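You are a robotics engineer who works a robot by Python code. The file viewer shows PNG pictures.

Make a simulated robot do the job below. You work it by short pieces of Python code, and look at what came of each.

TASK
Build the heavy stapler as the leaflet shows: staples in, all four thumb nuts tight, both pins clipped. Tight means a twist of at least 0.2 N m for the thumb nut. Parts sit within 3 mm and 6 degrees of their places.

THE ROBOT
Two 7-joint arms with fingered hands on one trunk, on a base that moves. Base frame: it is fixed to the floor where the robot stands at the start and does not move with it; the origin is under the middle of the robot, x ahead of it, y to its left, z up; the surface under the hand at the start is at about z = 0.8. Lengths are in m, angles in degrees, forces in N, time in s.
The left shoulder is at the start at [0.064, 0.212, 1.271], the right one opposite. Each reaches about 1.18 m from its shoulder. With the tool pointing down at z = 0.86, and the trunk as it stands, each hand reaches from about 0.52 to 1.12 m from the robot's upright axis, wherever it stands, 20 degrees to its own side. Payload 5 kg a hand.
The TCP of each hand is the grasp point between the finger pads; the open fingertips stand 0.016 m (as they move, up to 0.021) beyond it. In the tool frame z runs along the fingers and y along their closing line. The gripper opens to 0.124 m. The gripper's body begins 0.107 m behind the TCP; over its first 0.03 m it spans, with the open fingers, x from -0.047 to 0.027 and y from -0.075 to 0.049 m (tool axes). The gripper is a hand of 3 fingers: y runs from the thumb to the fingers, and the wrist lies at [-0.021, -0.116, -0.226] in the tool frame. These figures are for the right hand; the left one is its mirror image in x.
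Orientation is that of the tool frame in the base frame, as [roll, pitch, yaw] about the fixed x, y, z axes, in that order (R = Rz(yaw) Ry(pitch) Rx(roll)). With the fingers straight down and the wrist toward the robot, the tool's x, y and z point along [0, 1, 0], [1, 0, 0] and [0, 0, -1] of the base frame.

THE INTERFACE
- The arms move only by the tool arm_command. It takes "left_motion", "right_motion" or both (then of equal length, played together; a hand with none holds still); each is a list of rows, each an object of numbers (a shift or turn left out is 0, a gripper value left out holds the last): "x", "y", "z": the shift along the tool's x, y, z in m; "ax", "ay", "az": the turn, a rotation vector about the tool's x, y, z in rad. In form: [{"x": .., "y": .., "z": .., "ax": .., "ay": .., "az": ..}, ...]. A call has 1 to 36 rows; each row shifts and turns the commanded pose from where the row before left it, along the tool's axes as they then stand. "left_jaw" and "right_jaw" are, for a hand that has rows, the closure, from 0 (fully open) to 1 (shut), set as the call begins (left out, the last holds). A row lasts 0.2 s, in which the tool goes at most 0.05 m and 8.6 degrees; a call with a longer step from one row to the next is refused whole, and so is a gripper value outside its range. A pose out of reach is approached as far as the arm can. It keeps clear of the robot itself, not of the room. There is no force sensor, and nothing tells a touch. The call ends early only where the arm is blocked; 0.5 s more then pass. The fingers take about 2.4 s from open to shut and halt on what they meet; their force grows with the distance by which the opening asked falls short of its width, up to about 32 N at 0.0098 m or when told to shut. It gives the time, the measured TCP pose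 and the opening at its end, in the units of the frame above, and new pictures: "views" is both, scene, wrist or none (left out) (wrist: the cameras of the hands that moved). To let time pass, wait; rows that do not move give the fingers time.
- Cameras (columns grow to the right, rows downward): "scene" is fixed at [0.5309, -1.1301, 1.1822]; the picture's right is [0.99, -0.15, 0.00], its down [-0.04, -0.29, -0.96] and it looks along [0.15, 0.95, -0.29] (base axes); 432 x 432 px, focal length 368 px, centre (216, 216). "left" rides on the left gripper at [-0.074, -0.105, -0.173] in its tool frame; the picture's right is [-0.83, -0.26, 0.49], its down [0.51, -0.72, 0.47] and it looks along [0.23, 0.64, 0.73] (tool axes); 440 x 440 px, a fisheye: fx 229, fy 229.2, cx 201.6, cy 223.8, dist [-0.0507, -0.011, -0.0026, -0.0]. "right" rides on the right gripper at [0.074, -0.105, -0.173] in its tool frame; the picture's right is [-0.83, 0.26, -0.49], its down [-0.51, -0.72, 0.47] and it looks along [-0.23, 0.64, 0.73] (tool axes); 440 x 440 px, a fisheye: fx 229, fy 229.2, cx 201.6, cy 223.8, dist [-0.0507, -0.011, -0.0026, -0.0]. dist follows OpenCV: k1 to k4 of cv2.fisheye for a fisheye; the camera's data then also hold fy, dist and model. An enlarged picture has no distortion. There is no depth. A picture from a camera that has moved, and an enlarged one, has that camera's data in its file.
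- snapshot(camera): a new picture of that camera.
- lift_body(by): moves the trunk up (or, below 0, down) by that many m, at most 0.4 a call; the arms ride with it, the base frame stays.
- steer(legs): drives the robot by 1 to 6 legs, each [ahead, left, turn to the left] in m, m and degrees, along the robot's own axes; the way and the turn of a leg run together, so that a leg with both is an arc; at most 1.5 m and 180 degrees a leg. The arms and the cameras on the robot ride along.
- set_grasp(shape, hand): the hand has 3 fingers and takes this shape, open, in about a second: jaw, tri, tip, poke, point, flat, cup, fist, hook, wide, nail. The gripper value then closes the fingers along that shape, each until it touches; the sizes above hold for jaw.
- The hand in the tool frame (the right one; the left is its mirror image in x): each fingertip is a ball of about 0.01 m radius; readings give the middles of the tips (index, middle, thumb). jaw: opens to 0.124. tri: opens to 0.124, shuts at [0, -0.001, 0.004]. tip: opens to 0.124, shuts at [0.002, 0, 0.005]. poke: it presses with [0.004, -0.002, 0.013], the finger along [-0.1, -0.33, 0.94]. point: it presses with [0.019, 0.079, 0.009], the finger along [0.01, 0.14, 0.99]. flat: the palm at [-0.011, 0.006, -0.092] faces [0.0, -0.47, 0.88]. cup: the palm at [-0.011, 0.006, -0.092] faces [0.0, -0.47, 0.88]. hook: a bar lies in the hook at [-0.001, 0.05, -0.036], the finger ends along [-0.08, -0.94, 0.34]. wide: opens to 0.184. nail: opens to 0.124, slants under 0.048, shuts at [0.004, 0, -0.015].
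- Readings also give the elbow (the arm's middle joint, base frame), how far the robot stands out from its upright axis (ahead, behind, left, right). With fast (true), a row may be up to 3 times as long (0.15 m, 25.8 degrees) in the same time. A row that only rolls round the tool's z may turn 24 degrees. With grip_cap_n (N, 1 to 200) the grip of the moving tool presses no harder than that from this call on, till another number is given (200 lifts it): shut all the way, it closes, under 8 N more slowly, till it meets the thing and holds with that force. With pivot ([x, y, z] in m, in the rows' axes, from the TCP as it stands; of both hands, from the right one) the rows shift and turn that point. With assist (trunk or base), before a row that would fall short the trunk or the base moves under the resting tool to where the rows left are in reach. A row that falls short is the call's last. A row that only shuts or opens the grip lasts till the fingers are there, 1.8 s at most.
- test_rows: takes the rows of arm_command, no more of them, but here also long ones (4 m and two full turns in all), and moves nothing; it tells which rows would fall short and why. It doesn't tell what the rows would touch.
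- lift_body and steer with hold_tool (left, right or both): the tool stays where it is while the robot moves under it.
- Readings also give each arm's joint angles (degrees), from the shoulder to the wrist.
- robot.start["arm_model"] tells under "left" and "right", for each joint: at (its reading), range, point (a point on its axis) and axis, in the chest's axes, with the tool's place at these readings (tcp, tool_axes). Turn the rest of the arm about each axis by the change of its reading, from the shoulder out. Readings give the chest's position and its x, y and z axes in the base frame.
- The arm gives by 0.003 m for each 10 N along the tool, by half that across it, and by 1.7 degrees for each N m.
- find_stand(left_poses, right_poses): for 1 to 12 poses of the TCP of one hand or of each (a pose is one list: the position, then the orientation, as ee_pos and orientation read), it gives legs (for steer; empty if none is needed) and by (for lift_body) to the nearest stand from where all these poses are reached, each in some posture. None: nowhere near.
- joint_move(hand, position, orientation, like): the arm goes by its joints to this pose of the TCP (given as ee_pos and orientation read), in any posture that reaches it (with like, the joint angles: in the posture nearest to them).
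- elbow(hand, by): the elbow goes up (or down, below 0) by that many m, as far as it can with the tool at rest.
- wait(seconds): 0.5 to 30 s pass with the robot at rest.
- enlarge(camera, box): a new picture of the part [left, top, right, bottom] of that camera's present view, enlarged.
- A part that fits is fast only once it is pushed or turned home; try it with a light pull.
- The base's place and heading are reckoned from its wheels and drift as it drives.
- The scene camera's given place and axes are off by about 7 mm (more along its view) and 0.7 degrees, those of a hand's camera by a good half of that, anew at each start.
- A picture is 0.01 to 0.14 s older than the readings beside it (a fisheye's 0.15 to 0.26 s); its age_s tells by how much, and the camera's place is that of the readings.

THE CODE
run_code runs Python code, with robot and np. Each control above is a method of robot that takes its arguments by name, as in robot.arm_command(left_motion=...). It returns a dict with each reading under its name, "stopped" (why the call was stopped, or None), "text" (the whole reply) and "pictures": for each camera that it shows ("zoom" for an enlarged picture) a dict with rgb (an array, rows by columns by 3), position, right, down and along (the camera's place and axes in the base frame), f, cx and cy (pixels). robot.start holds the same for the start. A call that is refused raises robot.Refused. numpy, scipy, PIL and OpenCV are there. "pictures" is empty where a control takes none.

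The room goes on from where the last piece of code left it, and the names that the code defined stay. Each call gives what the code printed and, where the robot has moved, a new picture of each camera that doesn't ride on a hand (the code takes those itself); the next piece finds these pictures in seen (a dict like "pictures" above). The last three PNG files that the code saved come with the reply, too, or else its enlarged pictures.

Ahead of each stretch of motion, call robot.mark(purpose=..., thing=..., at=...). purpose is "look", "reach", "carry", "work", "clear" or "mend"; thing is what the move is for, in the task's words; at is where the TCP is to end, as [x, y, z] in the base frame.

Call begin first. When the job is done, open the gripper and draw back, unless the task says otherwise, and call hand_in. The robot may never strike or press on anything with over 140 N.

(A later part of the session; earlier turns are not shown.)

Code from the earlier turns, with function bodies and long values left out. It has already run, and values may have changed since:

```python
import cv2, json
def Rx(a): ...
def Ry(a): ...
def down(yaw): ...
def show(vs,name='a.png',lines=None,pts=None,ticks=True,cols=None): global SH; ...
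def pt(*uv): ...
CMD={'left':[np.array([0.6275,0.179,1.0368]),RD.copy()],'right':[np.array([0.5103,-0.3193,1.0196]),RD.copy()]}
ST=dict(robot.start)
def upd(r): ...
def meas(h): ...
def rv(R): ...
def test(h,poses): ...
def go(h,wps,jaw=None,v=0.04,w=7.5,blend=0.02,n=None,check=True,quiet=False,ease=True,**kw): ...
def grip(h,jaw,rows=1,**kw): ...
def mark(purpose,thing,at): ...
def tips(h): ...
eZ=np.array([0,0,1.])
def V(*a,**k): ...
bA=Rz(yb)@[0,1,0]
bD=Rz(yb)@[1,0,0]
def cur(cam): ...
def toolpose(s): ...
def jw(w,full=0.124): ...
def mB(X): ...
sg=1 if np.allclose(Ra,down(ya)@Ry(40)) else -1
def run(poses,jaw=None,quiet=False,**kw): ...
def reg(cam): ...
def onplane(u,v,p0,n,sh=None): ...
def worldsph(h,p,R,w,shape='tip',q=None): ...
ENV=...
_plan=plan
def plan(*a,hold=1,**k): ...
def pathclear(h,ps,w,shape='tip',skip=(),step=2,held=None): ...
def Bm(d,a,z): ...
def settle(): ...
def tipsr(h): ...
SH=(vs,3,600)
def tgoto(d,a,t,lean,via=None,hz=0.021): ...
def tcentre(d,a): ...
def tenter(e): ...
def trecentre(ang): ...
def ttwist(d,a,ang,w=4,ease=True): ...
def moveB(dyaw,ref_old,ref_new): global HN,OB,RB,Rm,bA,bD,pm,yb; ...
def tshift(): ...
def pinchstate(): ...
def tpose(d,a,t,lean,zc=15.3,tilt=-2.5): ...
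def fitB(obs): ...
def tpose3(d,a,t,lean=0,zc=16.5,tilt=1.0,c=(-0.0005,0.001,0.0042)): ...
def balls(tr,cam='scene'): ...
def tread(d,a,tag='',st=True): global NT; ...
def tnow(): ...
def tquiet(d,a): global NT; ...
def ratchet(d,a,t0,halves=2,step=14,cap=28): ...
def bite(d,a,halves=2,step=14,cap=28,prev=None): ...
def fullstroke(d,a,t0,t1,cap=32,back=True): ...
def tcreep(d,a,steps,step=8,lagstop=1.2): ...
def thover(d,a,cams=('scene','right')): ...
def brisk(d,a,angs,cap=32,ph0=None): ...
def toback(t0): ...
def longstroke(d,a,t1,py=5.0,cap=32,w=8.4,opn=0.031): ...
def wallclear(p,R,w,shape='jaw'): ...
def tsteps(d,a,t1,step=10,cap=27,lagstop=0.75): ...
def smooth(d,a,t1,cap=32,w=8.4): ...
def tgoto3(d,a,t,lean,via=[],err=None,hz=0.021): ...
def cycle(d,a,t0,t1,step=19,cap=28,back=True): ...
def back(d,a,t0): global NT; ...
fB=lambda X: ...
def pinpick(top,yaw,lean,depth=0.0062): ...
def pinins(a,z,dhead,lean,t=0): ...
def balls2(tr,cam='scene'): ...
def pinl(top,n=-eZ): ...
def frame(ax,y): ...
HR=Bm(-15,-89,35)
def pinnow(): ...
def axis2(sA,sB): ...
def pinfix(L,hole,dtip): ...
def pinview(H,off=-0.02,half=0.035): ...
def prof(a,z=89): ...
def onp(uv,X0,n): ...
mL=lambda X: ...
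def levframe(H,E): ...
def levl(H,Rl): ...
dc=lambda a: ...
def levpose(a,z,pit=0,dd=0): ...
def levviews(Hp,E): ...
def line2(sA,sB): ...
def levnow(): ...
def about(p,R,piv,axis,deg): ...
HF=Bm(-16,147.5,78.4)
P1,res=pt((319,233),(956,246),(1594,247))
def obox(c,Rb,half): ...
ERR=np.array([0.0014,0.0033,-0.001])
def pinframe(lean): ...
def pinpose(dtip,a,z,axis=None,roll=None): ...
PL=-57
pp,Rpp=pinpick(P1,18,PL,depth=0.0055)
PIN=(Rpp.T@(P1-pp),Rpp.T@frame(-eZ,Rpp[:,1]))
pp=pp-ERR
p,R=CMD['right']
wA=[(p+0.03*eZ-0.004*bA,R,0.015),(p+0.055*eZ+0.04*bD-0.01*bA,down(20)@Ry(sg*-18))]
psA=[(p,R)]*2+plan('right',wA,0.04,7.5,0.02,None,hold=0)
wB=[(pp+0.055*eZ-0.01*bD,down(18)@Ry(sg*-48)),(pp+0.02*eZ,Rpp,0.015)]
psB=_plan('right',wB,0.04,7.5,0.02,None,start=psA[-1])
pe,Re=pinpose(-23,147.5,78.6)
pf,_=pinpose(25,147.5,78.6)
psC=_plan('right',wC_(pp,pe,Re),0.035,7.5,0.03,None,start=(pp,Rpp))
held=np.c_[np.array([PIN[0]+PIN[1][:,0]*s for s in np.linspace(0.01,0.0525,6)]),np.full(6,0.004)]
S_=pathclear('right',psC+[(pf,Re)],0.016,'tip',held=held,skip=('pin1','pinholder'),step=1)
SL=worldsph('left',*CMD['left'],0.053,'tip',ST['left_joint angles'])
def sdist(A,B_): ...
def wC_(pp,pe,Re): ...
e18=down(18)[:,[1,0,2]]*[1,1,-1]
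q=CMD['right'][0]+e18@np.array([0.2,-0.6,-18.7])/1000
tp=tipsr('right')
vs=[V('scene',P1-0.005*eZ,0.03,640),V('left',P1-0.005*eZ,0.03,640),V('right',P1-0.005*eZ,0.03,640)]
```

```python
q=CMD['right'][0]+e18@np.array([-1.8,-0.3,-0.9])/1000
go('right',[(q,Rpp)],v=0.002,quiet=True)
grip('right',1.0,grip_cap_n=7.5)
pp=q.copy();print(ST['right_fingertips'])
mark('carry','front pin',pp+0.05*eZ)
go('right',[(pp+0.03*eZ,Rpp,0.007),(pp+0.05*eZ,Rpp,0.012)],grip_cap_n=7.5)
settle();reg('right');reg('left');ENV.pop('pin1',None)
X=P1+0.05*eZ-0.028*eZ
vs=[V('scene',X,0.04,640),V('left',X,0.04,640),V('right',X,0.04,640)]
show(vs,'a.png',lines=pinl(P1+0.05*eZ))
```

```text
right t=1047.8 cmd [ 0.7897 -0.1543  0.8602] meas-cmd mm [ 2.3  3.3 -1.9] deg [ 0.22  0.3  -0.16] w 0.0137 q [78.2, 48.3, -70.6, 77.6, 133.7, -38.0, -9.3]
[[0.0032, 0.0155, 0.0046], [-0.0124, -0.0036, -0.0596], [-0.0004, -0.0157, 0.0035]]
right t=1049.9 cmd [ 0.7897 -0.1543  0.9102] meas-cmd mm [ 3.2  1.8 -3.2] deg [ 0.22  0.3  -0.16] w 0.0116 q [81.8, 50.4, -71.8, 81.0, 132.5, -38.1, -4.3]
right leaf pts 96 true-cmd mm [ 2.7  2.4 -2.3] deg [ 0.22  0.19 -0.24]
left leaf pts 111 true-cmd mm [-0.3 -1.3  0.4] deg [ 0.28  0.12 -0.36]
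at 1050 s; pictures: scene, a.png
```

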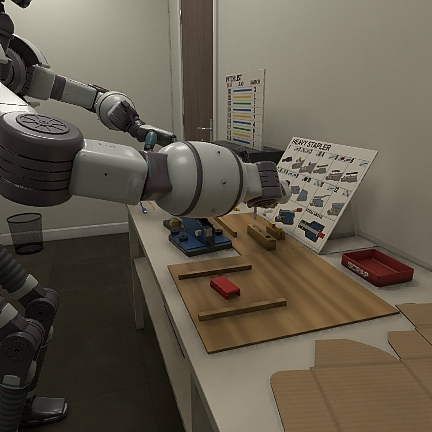

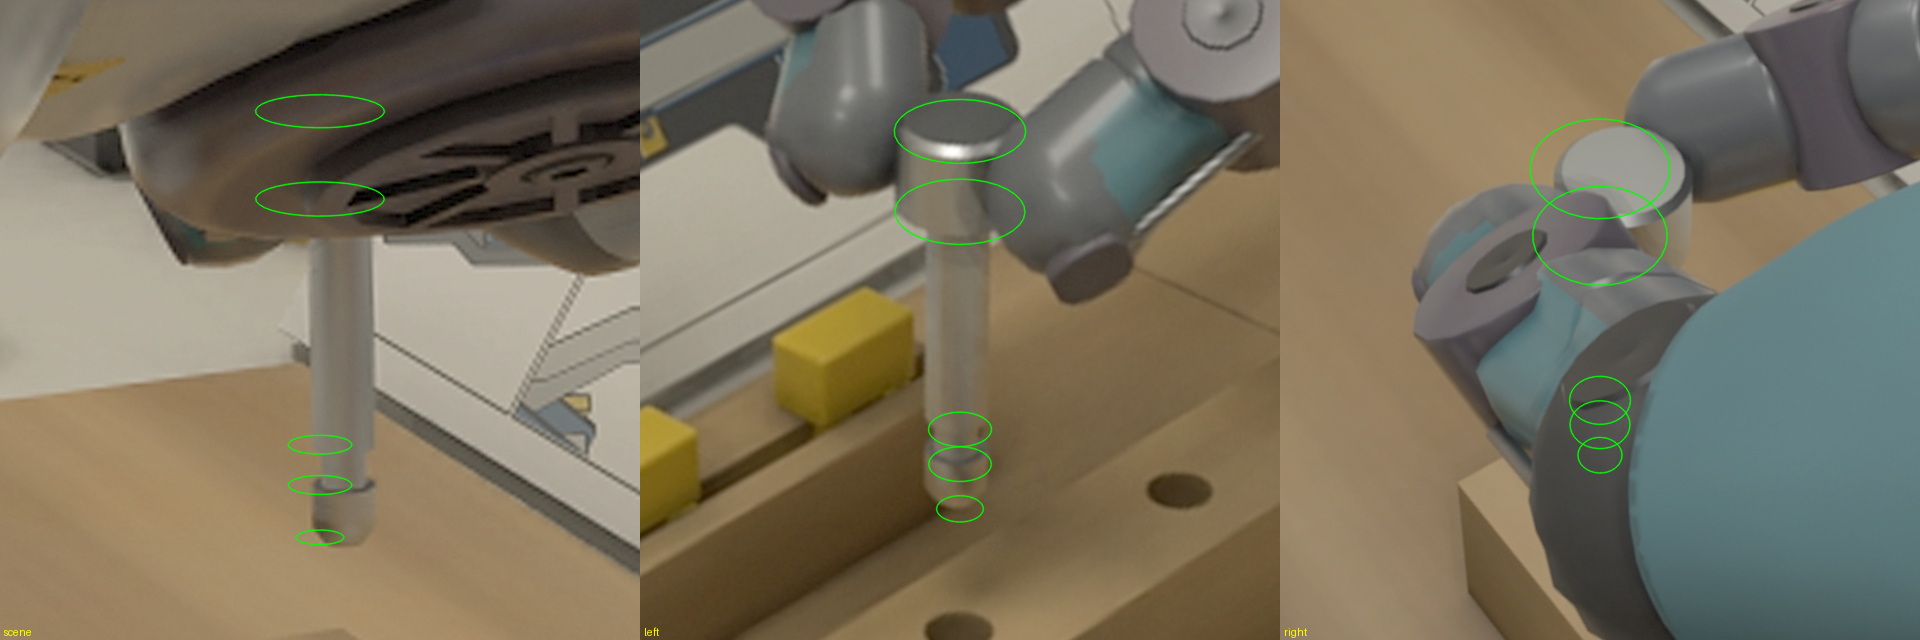

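```python
top,res=pt((960,124),(1622,168));print((top-P1)*1000,res)
tip_,res=pt((343,540),(956,497));print((tip_-top)*1000,res)
pt_,Rt=toolpose(cur('right'))
ax=(tip_-top)/np.linalg.norm(tip_-top)
PIN=(Rt.T@(top-pt_),Rt.T@frame(ax,Rt[:,1]));print(PIN)
ERR2=np.array([0.002,0.004,-0.001])
pe,Re=pinpose(-27,147.3,78.8);pe=pe-ERR2
wps=wC_(pp,pe,Re)[1:]
ps=plan('right',wps,0.03,7,0.03,None)
held=np.c_[np.array([PIN[0]+PIN[1][:,0]*s for s in np.linspace(0.01,0.0525,6)]),np.full(6,0.004)]
S_=pathclear('right',ps,0.016,'tip',held=held,step=1);print(min(sdist(S,SL) for S in S_))
mark('carry','front pin',pe)
go('right',wps,v=0.03,w=7,blend=0.03,grip_cap_n=7.5)
settle();reg('right');reg('left')
pinview(HF,off=-0.03,half=0.045)
```

```text
[ 2.0136 -1.2899 48.8914] [0.0003, 0.0003]
[  0.6186  -0.088  -55.5367] [0.0, 0.0]
(array([0.0054, 0.0001, 0.0016]), array([[-0.8438,  0.0102, -0.5366],
       [ 0.0121,  0.9999, -0.    ],
       [ 0.5365, -0.0065, -0.8439]]))
right 21 rows; ik err 0.0 end q [ 63.  61. -64. 134.  80. -33. -61.] cam 71 [('plateA', (14.9, 19)), ('lever', (18.3, 19)), ('driver', (20.9, 19)), ('pinholder', (28.0, 0))]
75.97586415628304
right t=1054.7 cmd [ 0.4812 -0.0288  0.9021] meas-cmd mm [ 1.8  5.2 -1.7] deg [ 0.38  0.41 -0.51] w 0.0116 q [87.2, 62.6, -91.1, 133.9, 78.2, -21.2, -53.3]
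right leaf pts 72 true-cmd mm [ 1.6  5.4 -0.6] deg [ 0.37  0.34 -0.53]
left leaf pts 115 true-cmd mm [-0.2 -1.2  0.4] deg [ 0.28  0.14 -0.36]
at 1055 s; pictures: scene, a.png
```

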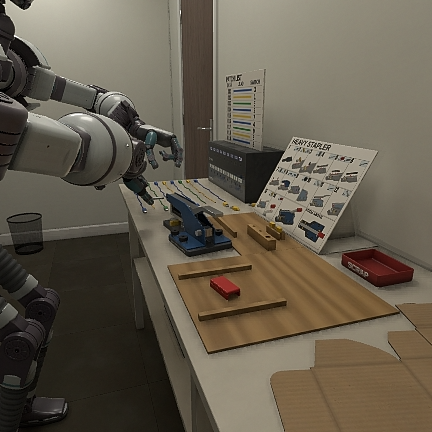

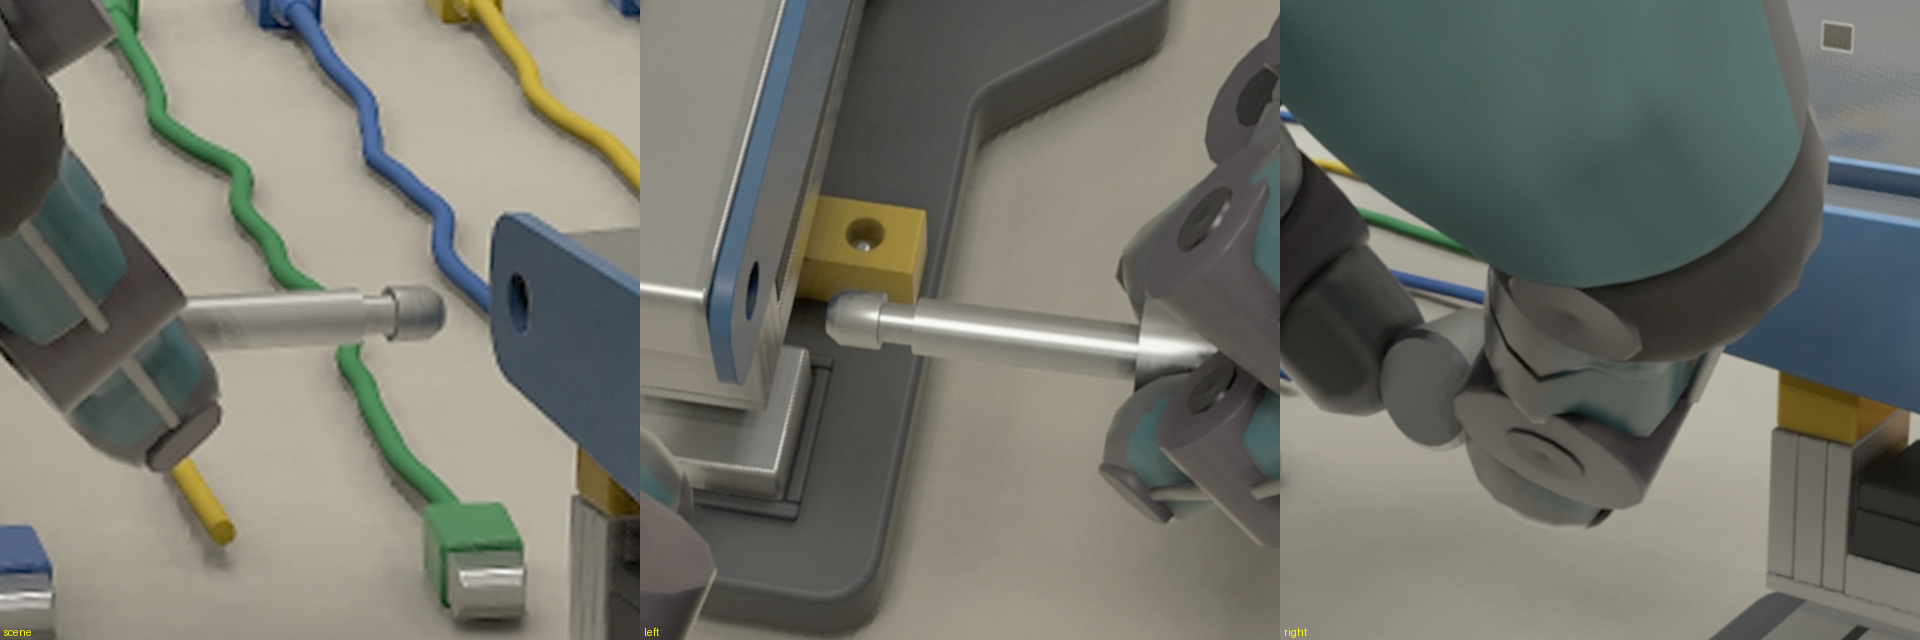

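```python
L=axis2(((230,321.5),(415,312.5)),((865,319.5),(1120,351)))
H_,res=pt((519,302),(752,290));hole=mB(H_);print(hole,res,L(-70),L(-27))
tipd=mB(onplane(826,314,Bm(0,0,L(-27)[1]),eZ));print('tip',tipd)
def pinfix(L,dnow,dto,a,z,slope=(0,0)):
    sl_=L(0)-L(-1);n=RB@np.r_[1,sl_];n/=np.linalg.norm(n);m=RB@np.r_[1,slope];m/=np.linalg.norm(m);D=cv2.Rodrigues(np.cross(n,m))[0]
    tip=Bm(dnow,*L(dnow));p,R=CMD['right'];return Bm(dto,a,z)+D@(p-tip),D@R
q,Rq=pinfix(L,tipd[0],-18.5,hole[1]-0.2,hole[2],(-0.02,0))
print(mB(q)-mB(CMD['right'][0]),np.degrees(rv(Rq@CMD['right'][1].T))@RB)
go('right',[(q,Rq)],v=0.003,w=1.2,grip_cap_n=7.5)
settle();reg('left')
show([V(c_,HF-0.02*bD,0.03,900) for c_ in('scene','left')],'a.png')
```

```text
[-16.1 147.5  78.5] [0.0, 0.0] [149.3145  79.2485] [149.2864  77.6504]
tip [-27.1 149.2  77.7]
[ 8.3 -0.9 -1.3] [-0.0426 -2.1276 -1.1076]
right t=1056.5 cmd [ 0.4893 -0.0268  0.9009] meas-cmd mm [ 1.   5.2 -0.4] deg [0.25 0.59 0.17] w 0.0116 q [86.2, 62.4, -90.5, 133.6, 75.1, -19.9, -52.2]
left leaf pts 115 true-cmd mm [-0.3 -1.3  0.5] deg [ 0.27  0.13 -0.37]
at 1057 s; pictures: scene, a.png
```

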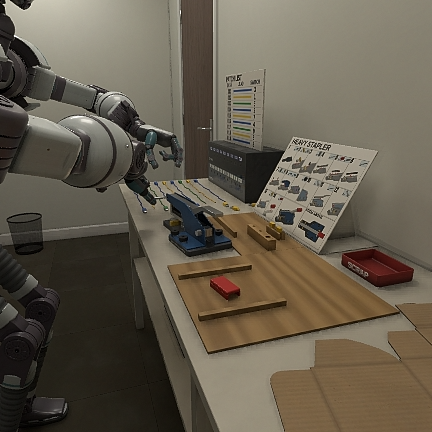

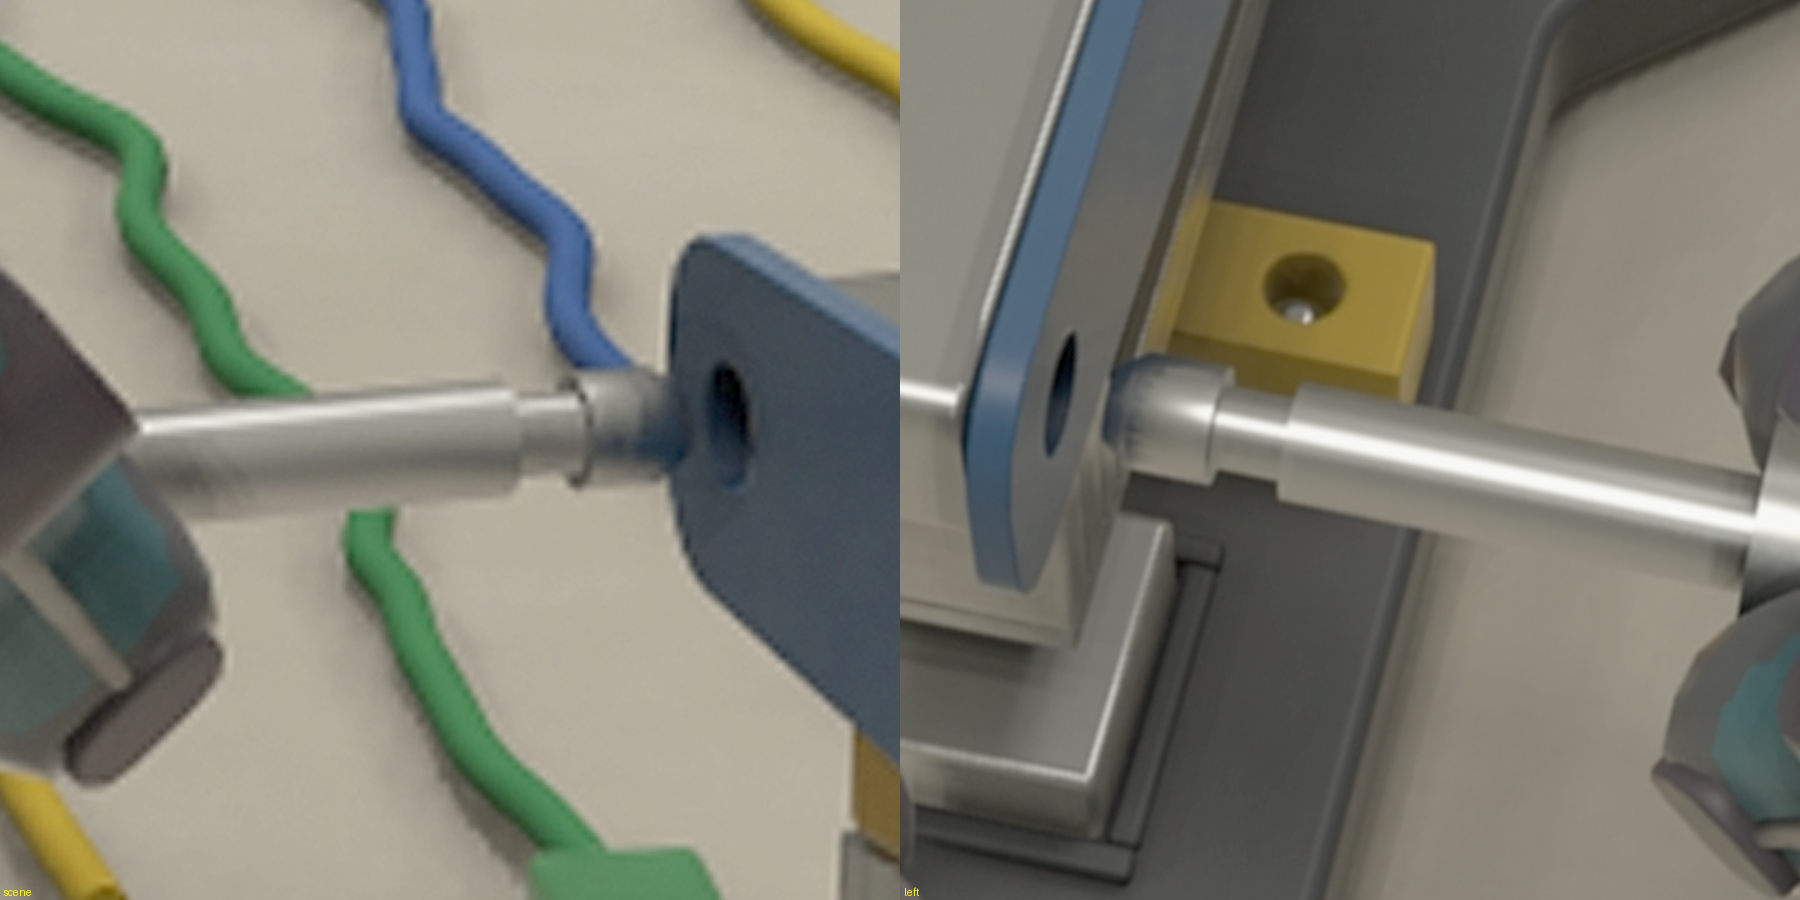

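```python
L=axis2(((200,463),(620,426.5)),((1200,421),(1700,521)))
H_,res=pt((731,425),(1061,394));hole=mB(H_);print(hole,res,L(-70),L(-16),L(11))
tipd=mB(onplane(1108,403,Bm(0,0,L(-19)[1]),eZ));print('tip',tipd)
```

```text
[-16.  147.5  78.4] [0.0001, 0.0001] [148.0576  78.9204] [147.7677  78.887 ] [147.6228  78.8703]
tip [-19.4 147.8  78.9]
at 1057 s; pictures: none, as the robot has not moved
```

```python
p,R=CMD['right'];m0=meas('right')[0]
q1=p+RB@np.array([2.5,-0.4,-0.4])/1000;q2=q1+0.0195*bD
mark('work','front pin',q2+0.02*bD)
go('right',[(q1,R),(q2,R)],v=0.0018,blend=0.001,grip_cap_n=8)
print('moved B mm',((meas('right')[0]-m0)@RB*1000).round(1),'meas-cmd',((meas('right')[0]-CMD['right'][0])@RB*1000).round(1),ST['right_gripper_width'])
settle();reg('left')
show([V(c_,HF-0.01*bD,0.035,900) for c_ in('scene','left')],'a.png')
```

```text
right t=1060.5 cmd [ 0.5101 -0.0195  0.9005] meas-cmd mm [1.7 5.  0.1] deg [ 0.15  0.16 -0.33] w 0.0078 q [87.2, 60.4, -90.6, 131.0, 76.5, -20.0, -52.9]
moved B mm [22.8 -0.8  0.1] meas-cmd [3.4 4.1 0.1] 0.0078
left leaf pts 115 true-cmd mm [-0.7 -1.4  1.1] deg [ 0.29  0.17 -0.34]
at 1061 s; pictures: scene, a.png
```

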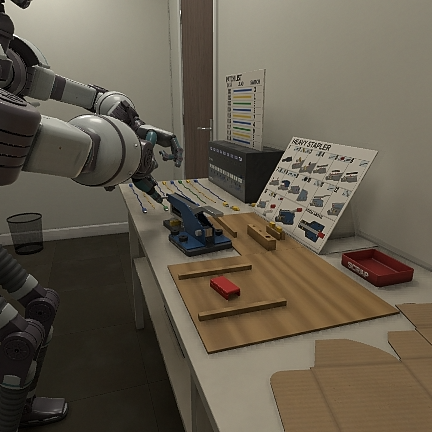

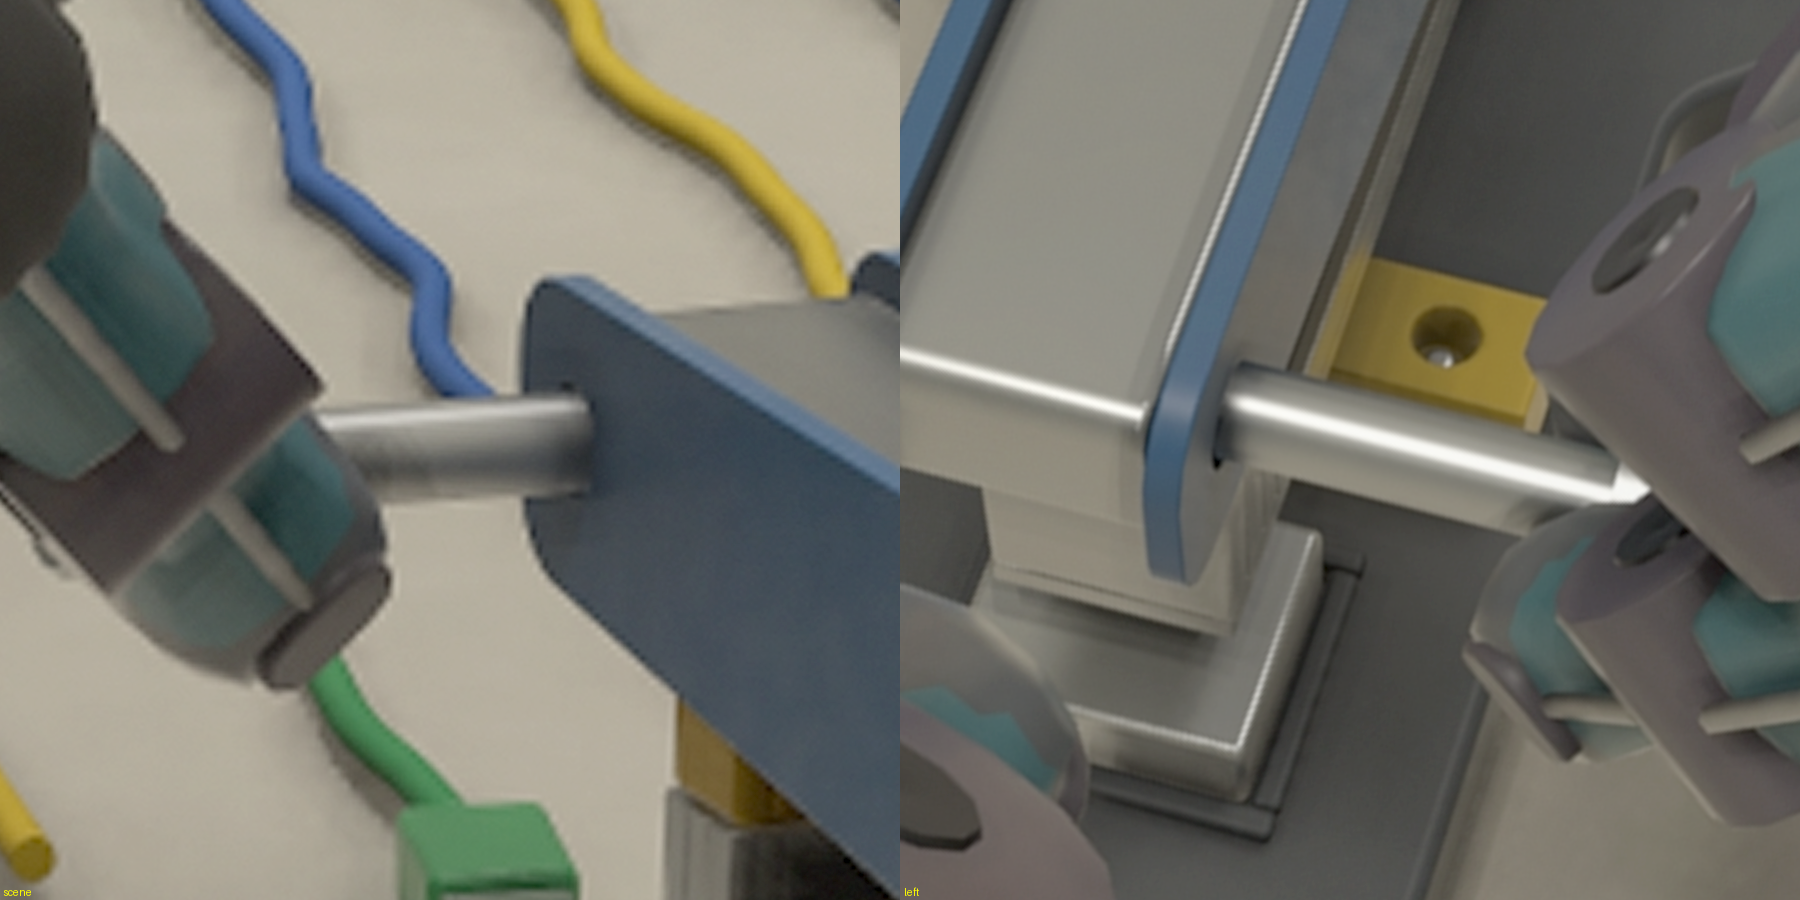

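```python
L=axis2(((380,453.5),(560,443.5)),((1260,417),(1520,482)))
print(L(-50),L(-16),L(-4),mB(onplane(1617,480,Bm(0,0,82),eZ)))
print(ST['right_fingertips'],mB(tips('right')))
reg('right')
show([V('scene',HF-0.035*bD,0.025,640),V('left',HF-0.035*bD,0.025,640),V('right',HF-0.035*bD,0.025,640),V('scene',HF,0.01,640),V('left',HF,0.01,640),V('left',Bm(0,152,84),0.02,640)],'a.png')
```

```text
[147.1351  79.3529] [146.5408  78.3328] [146.331   77.9728] [-47.  146.5  82. ]
[[0.0022, 0.0115, 0.005], [-0.0127, -0.0029, -0.0706], [-0.0001, -0.0126, 0.003]] [[-48.  158.2  80.2]
 [-79.3 126.6 144.7]
 [-47.9 134.2  76.7]]
right leaf pts 75 true-cmd mm [0.8 4.9 1.4] deg [ 0.22  0.1  -0.31]
at 1061 s; pictures: a.png
```

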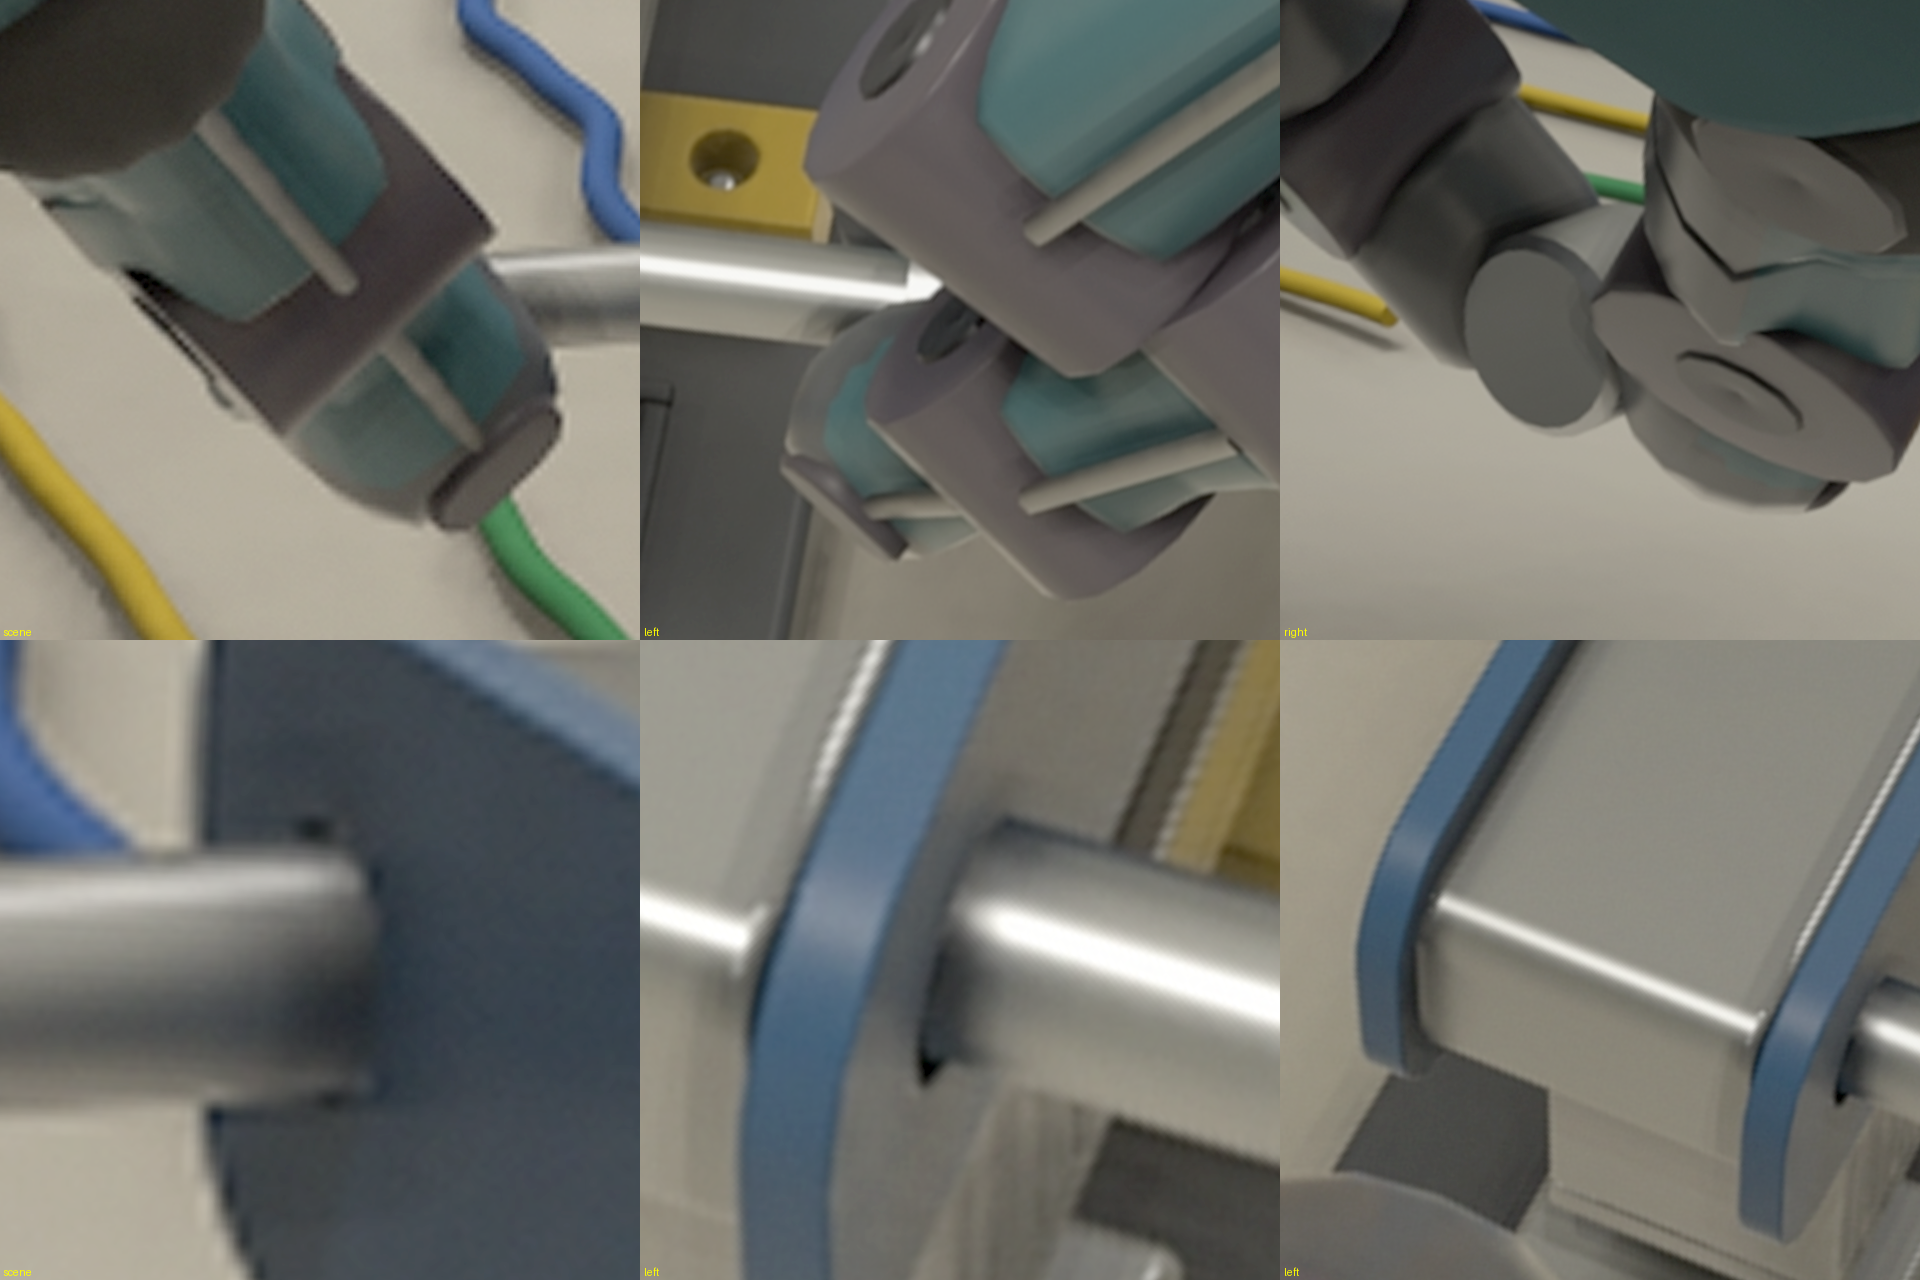

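```python
print('index',mB(onplane(904,419,Bm(0,0,79.5),eZ)),'thumb',mB(onplane(435,400,Bm(0,134.5,0),bA)))
print('head end',mB(onplane(1530,340,Bm(0,147.3,0),bA)),mB(onplane(1530,340,Bm(0,0,79.6),eZ)))
for dtop in (-60.3,):
    top=Bm(dtop,*L(dtop));n=Bm(0,*L(0))-top;n/=np.linalg.norm(n)
show(SH[0][:3],'a.png',lines=pinl(top,n),pts=tipsr('right'))
```

```text
index [-48.  157.5  79.5] thumb [-46.1 134.5  74.7]
head end [-60.  147.3  79.4] [-60.4 147.   79.6]
at 1061 s; pictures: a.png
```

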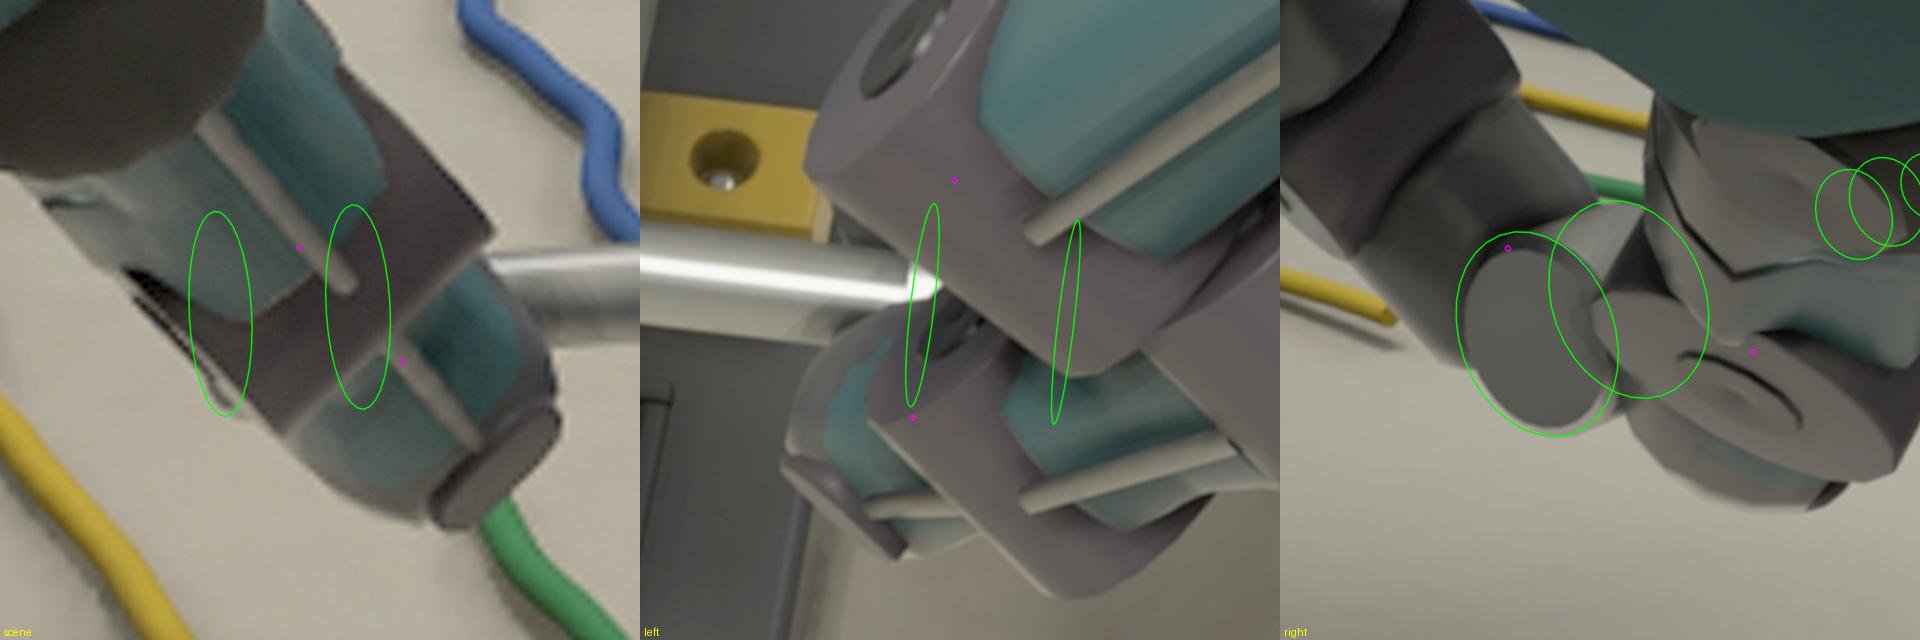

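```python
p,R=CMD['right'];m0=meas('right')[0]
mark('mend','front pin',p+0.003*bD)
off=[(0.3,0.8,0),(0.6,1.6,0.1),(0.9,2.3,0.2),(1.2,3.0,0.2),(1.5,3.6,0.2),(1.8,4.2,0.2),(2.1,4.7,0.2),(2.4,5.0,0.2),(2.4,5.0,0.2)]
run({'right':[(p+RB@np.array(o)/1000,R) for o in off]},{'right':1.0},grip_cap_n=8)
print('moved B mm',((meas('right')[0]-m0)@RB*1000).round(1),'meas-cmd',((meas('right')[0]-CMD['right'][0])@RB*1000).round(1),ST['right_gripper_width'],mB(tips('right'))[[0,2]])
settle();reg('left');reg('right')
def fv(): show([V('scene',HF-0.018*bD,0.028,640),V('left',HF-0.018*bD,0.028,640),V('right',HF-0.035*bD,0.025,640),V('scene',HF,0.01,640),V('left',HF,0.01,640),V('left',Bm(0,152,84),0.02,640)],'a.png')
fv()
```

```text
right t=1062.9 cmd [ 0.5106 -0.014   0.9007] meas-cmd mm [ 2.4  5.3 -0.6] deg [ 0.25  0.08 -0.48] w 0.0065 q [86.7, 59.7, -90.1, 131.0, 74.5, -20.4, -50.9]
moved B mm [ 3.2  5.1 -0.5] meas-cmd [ 4.1  4.1 -0.6] 0.0065 [[-44.8 163.3  79.7]
 [-46.  139.8  75.6]]
left leaf pts 115 true-cmd mm [-0.2 -1.4  0.4] deg [ 0.28  0.14 -0.36]
right leaf pts 73 true-cmd mm [1.8 4.5 0.6] deg [ 0.21  0.05 -0.45]
at 1063 s; pictures: scene, a.png
```

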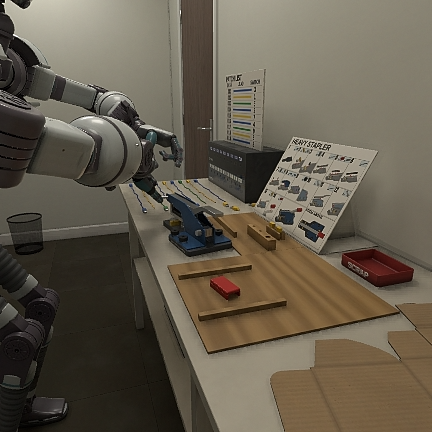

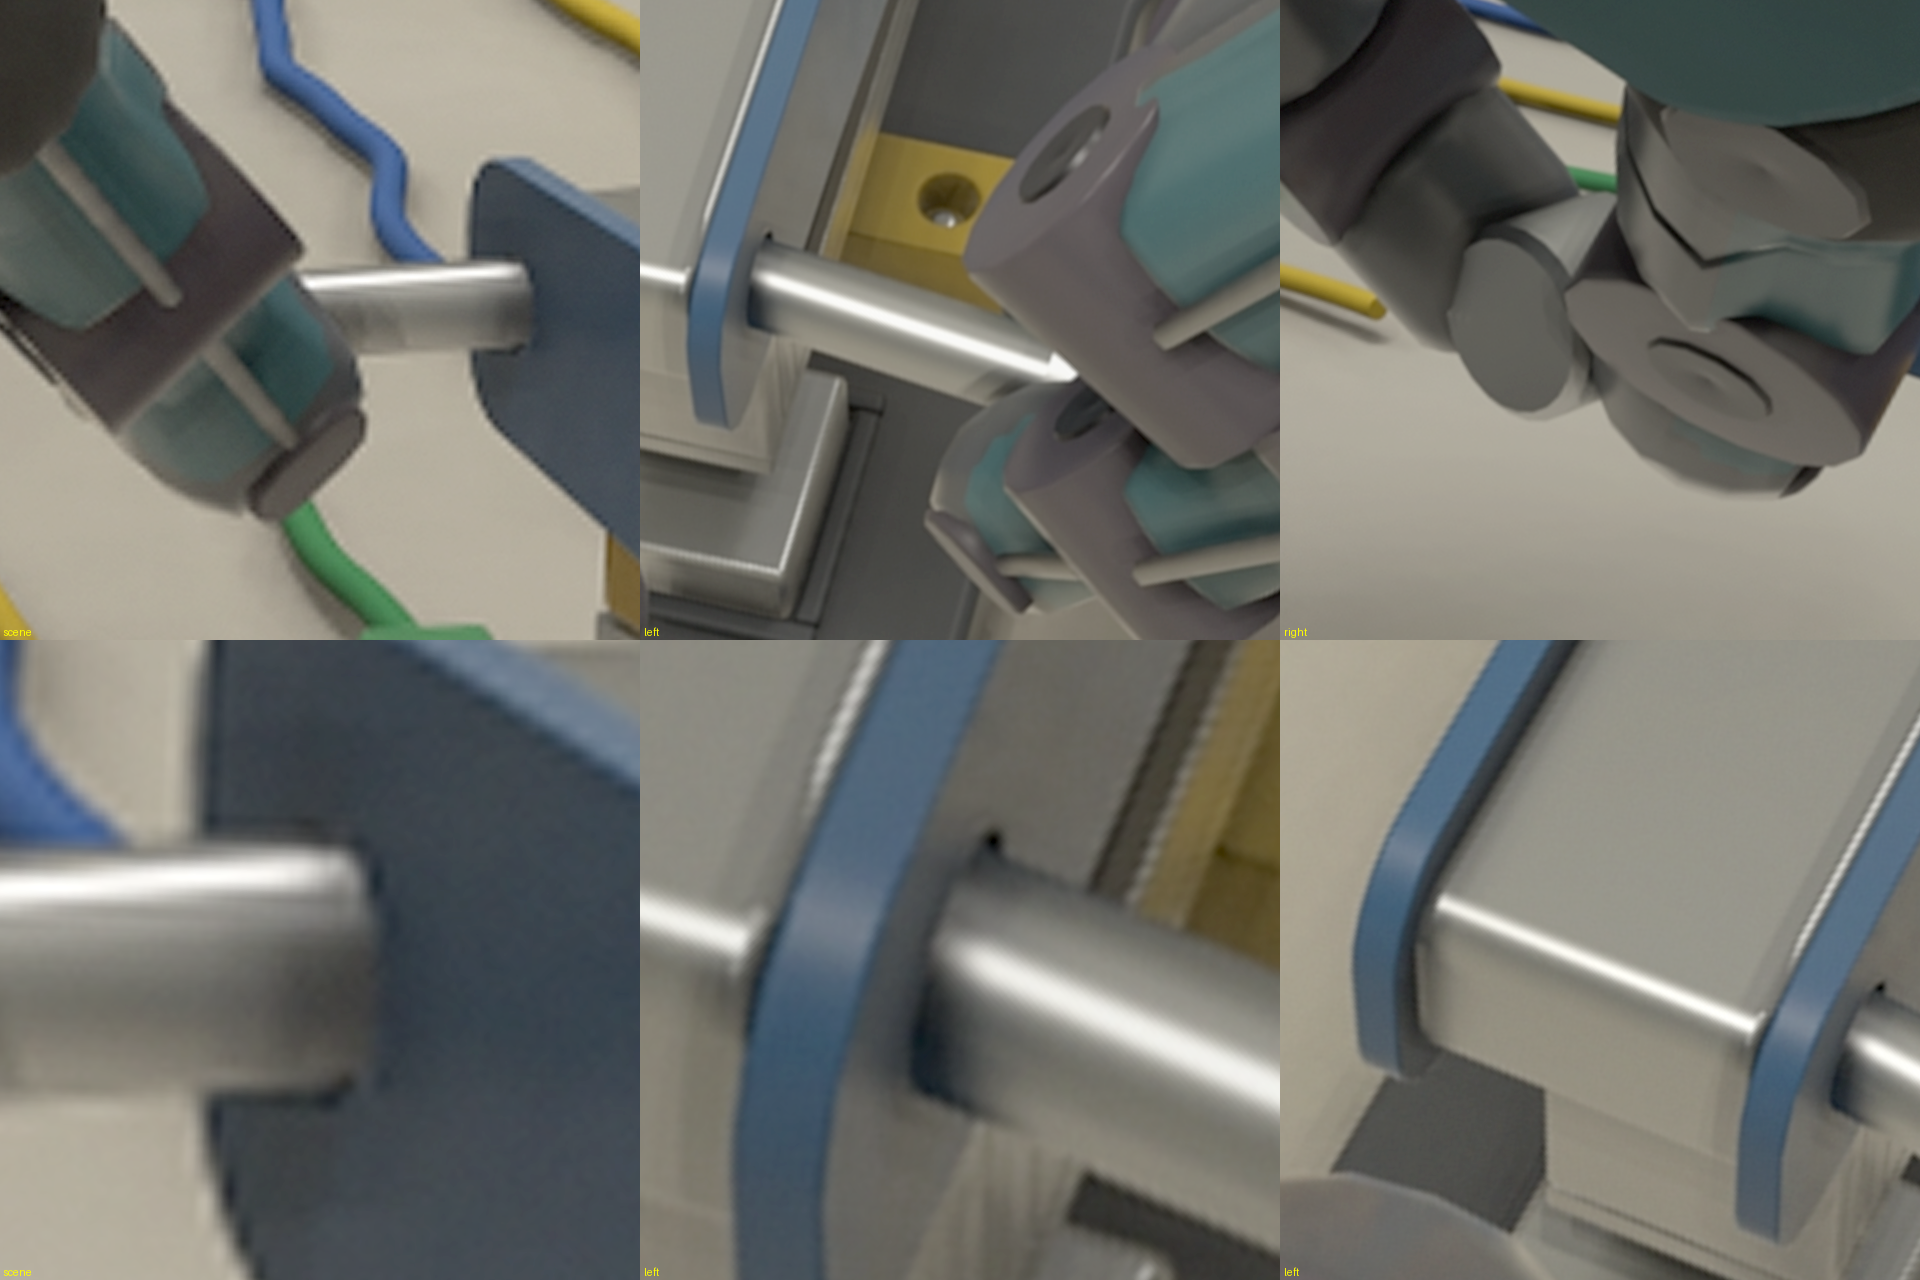

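```python
L=axis2(((370,311),(500,306)),((790,296),(990,358)))
print(L(-50),L(-16),L(-4),'underside',mB(onplane(1052,362,Bm(0,0,82),eZ)))
print('head end',mB(onplane(1512,325,Bm(0,L(-57)[0],0),bA)),mB(onplane(1512,325,Bm(0,0,L(-57)[1]),eZ)))
```

```text
[152.1807  78.6527] [148.0705  78.0063] [146.6199  77.7782] underside [-43.2 151.9  82. ]
head end [-55.1 153.   78. ] [-56.8 151.6  78.8]
at 1063 s; pictures: none, as the robot has not moved
```

```python
p,R=CMD['right'];m0=meas('right')[0]
mark('work','front pin',p+0.018*bD)
off=[(0.1,-0.9,0),(0.2,-1.8,0.1),(0.3,-2.7,0.2),(0.5,-3.6,0.3),(0.8,-4.4,0.3),(1.2,-5.1,0.3),(1.7,-5.7,0.3),(2.3,-6.2,0.3),(3.0,-6.2,0.3),(3.8,-5.8,0.3),(3.8,-5.8,0.3)]
run({'right':[(p+RB@np.array(o)/1000,R) for o in off]},{'right':1.0},grip_cap_n=8)
print('moved B mm',((meas('right')[0]-m0)@RB*1000).round(1),'meas-cmd',((meas('right')[0]-CMD['right'][0])@RB*1000).round(1),ST['right_gripper_width'],mB(tips('right'))[[0,2]])
settle();reg('left');reg('right');fv()
```

```text
right t=1065.8 cmd [ 0.5162 -0.0181  0.901 ] meas-cmd mm [2.7 3.7 0.6] deg [ 0.16  0.07 -0.33] w 0.0063 q [87.5, 59.9, -90.6, 130.1, 78.1, -20.0, -54.2]
moved B mm [ 3.5 -7.4  1.5] meas-cmd [3.9 2.5 0.6] 0.0063 [[-41.3 155.9  81.2]
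 [-39.9 132.3  78.9]]
left leaf pts 115 true-cmd mm [-0.3 -1.2  0.5] deg [ 0.27  0.13 -0.37]
right leaf pts 75 true-cmd mm [2.4 4.5 0.7] deg [ 0.21  0.09 -0.32]
at 1066 s; pictures: scene, a.png
```

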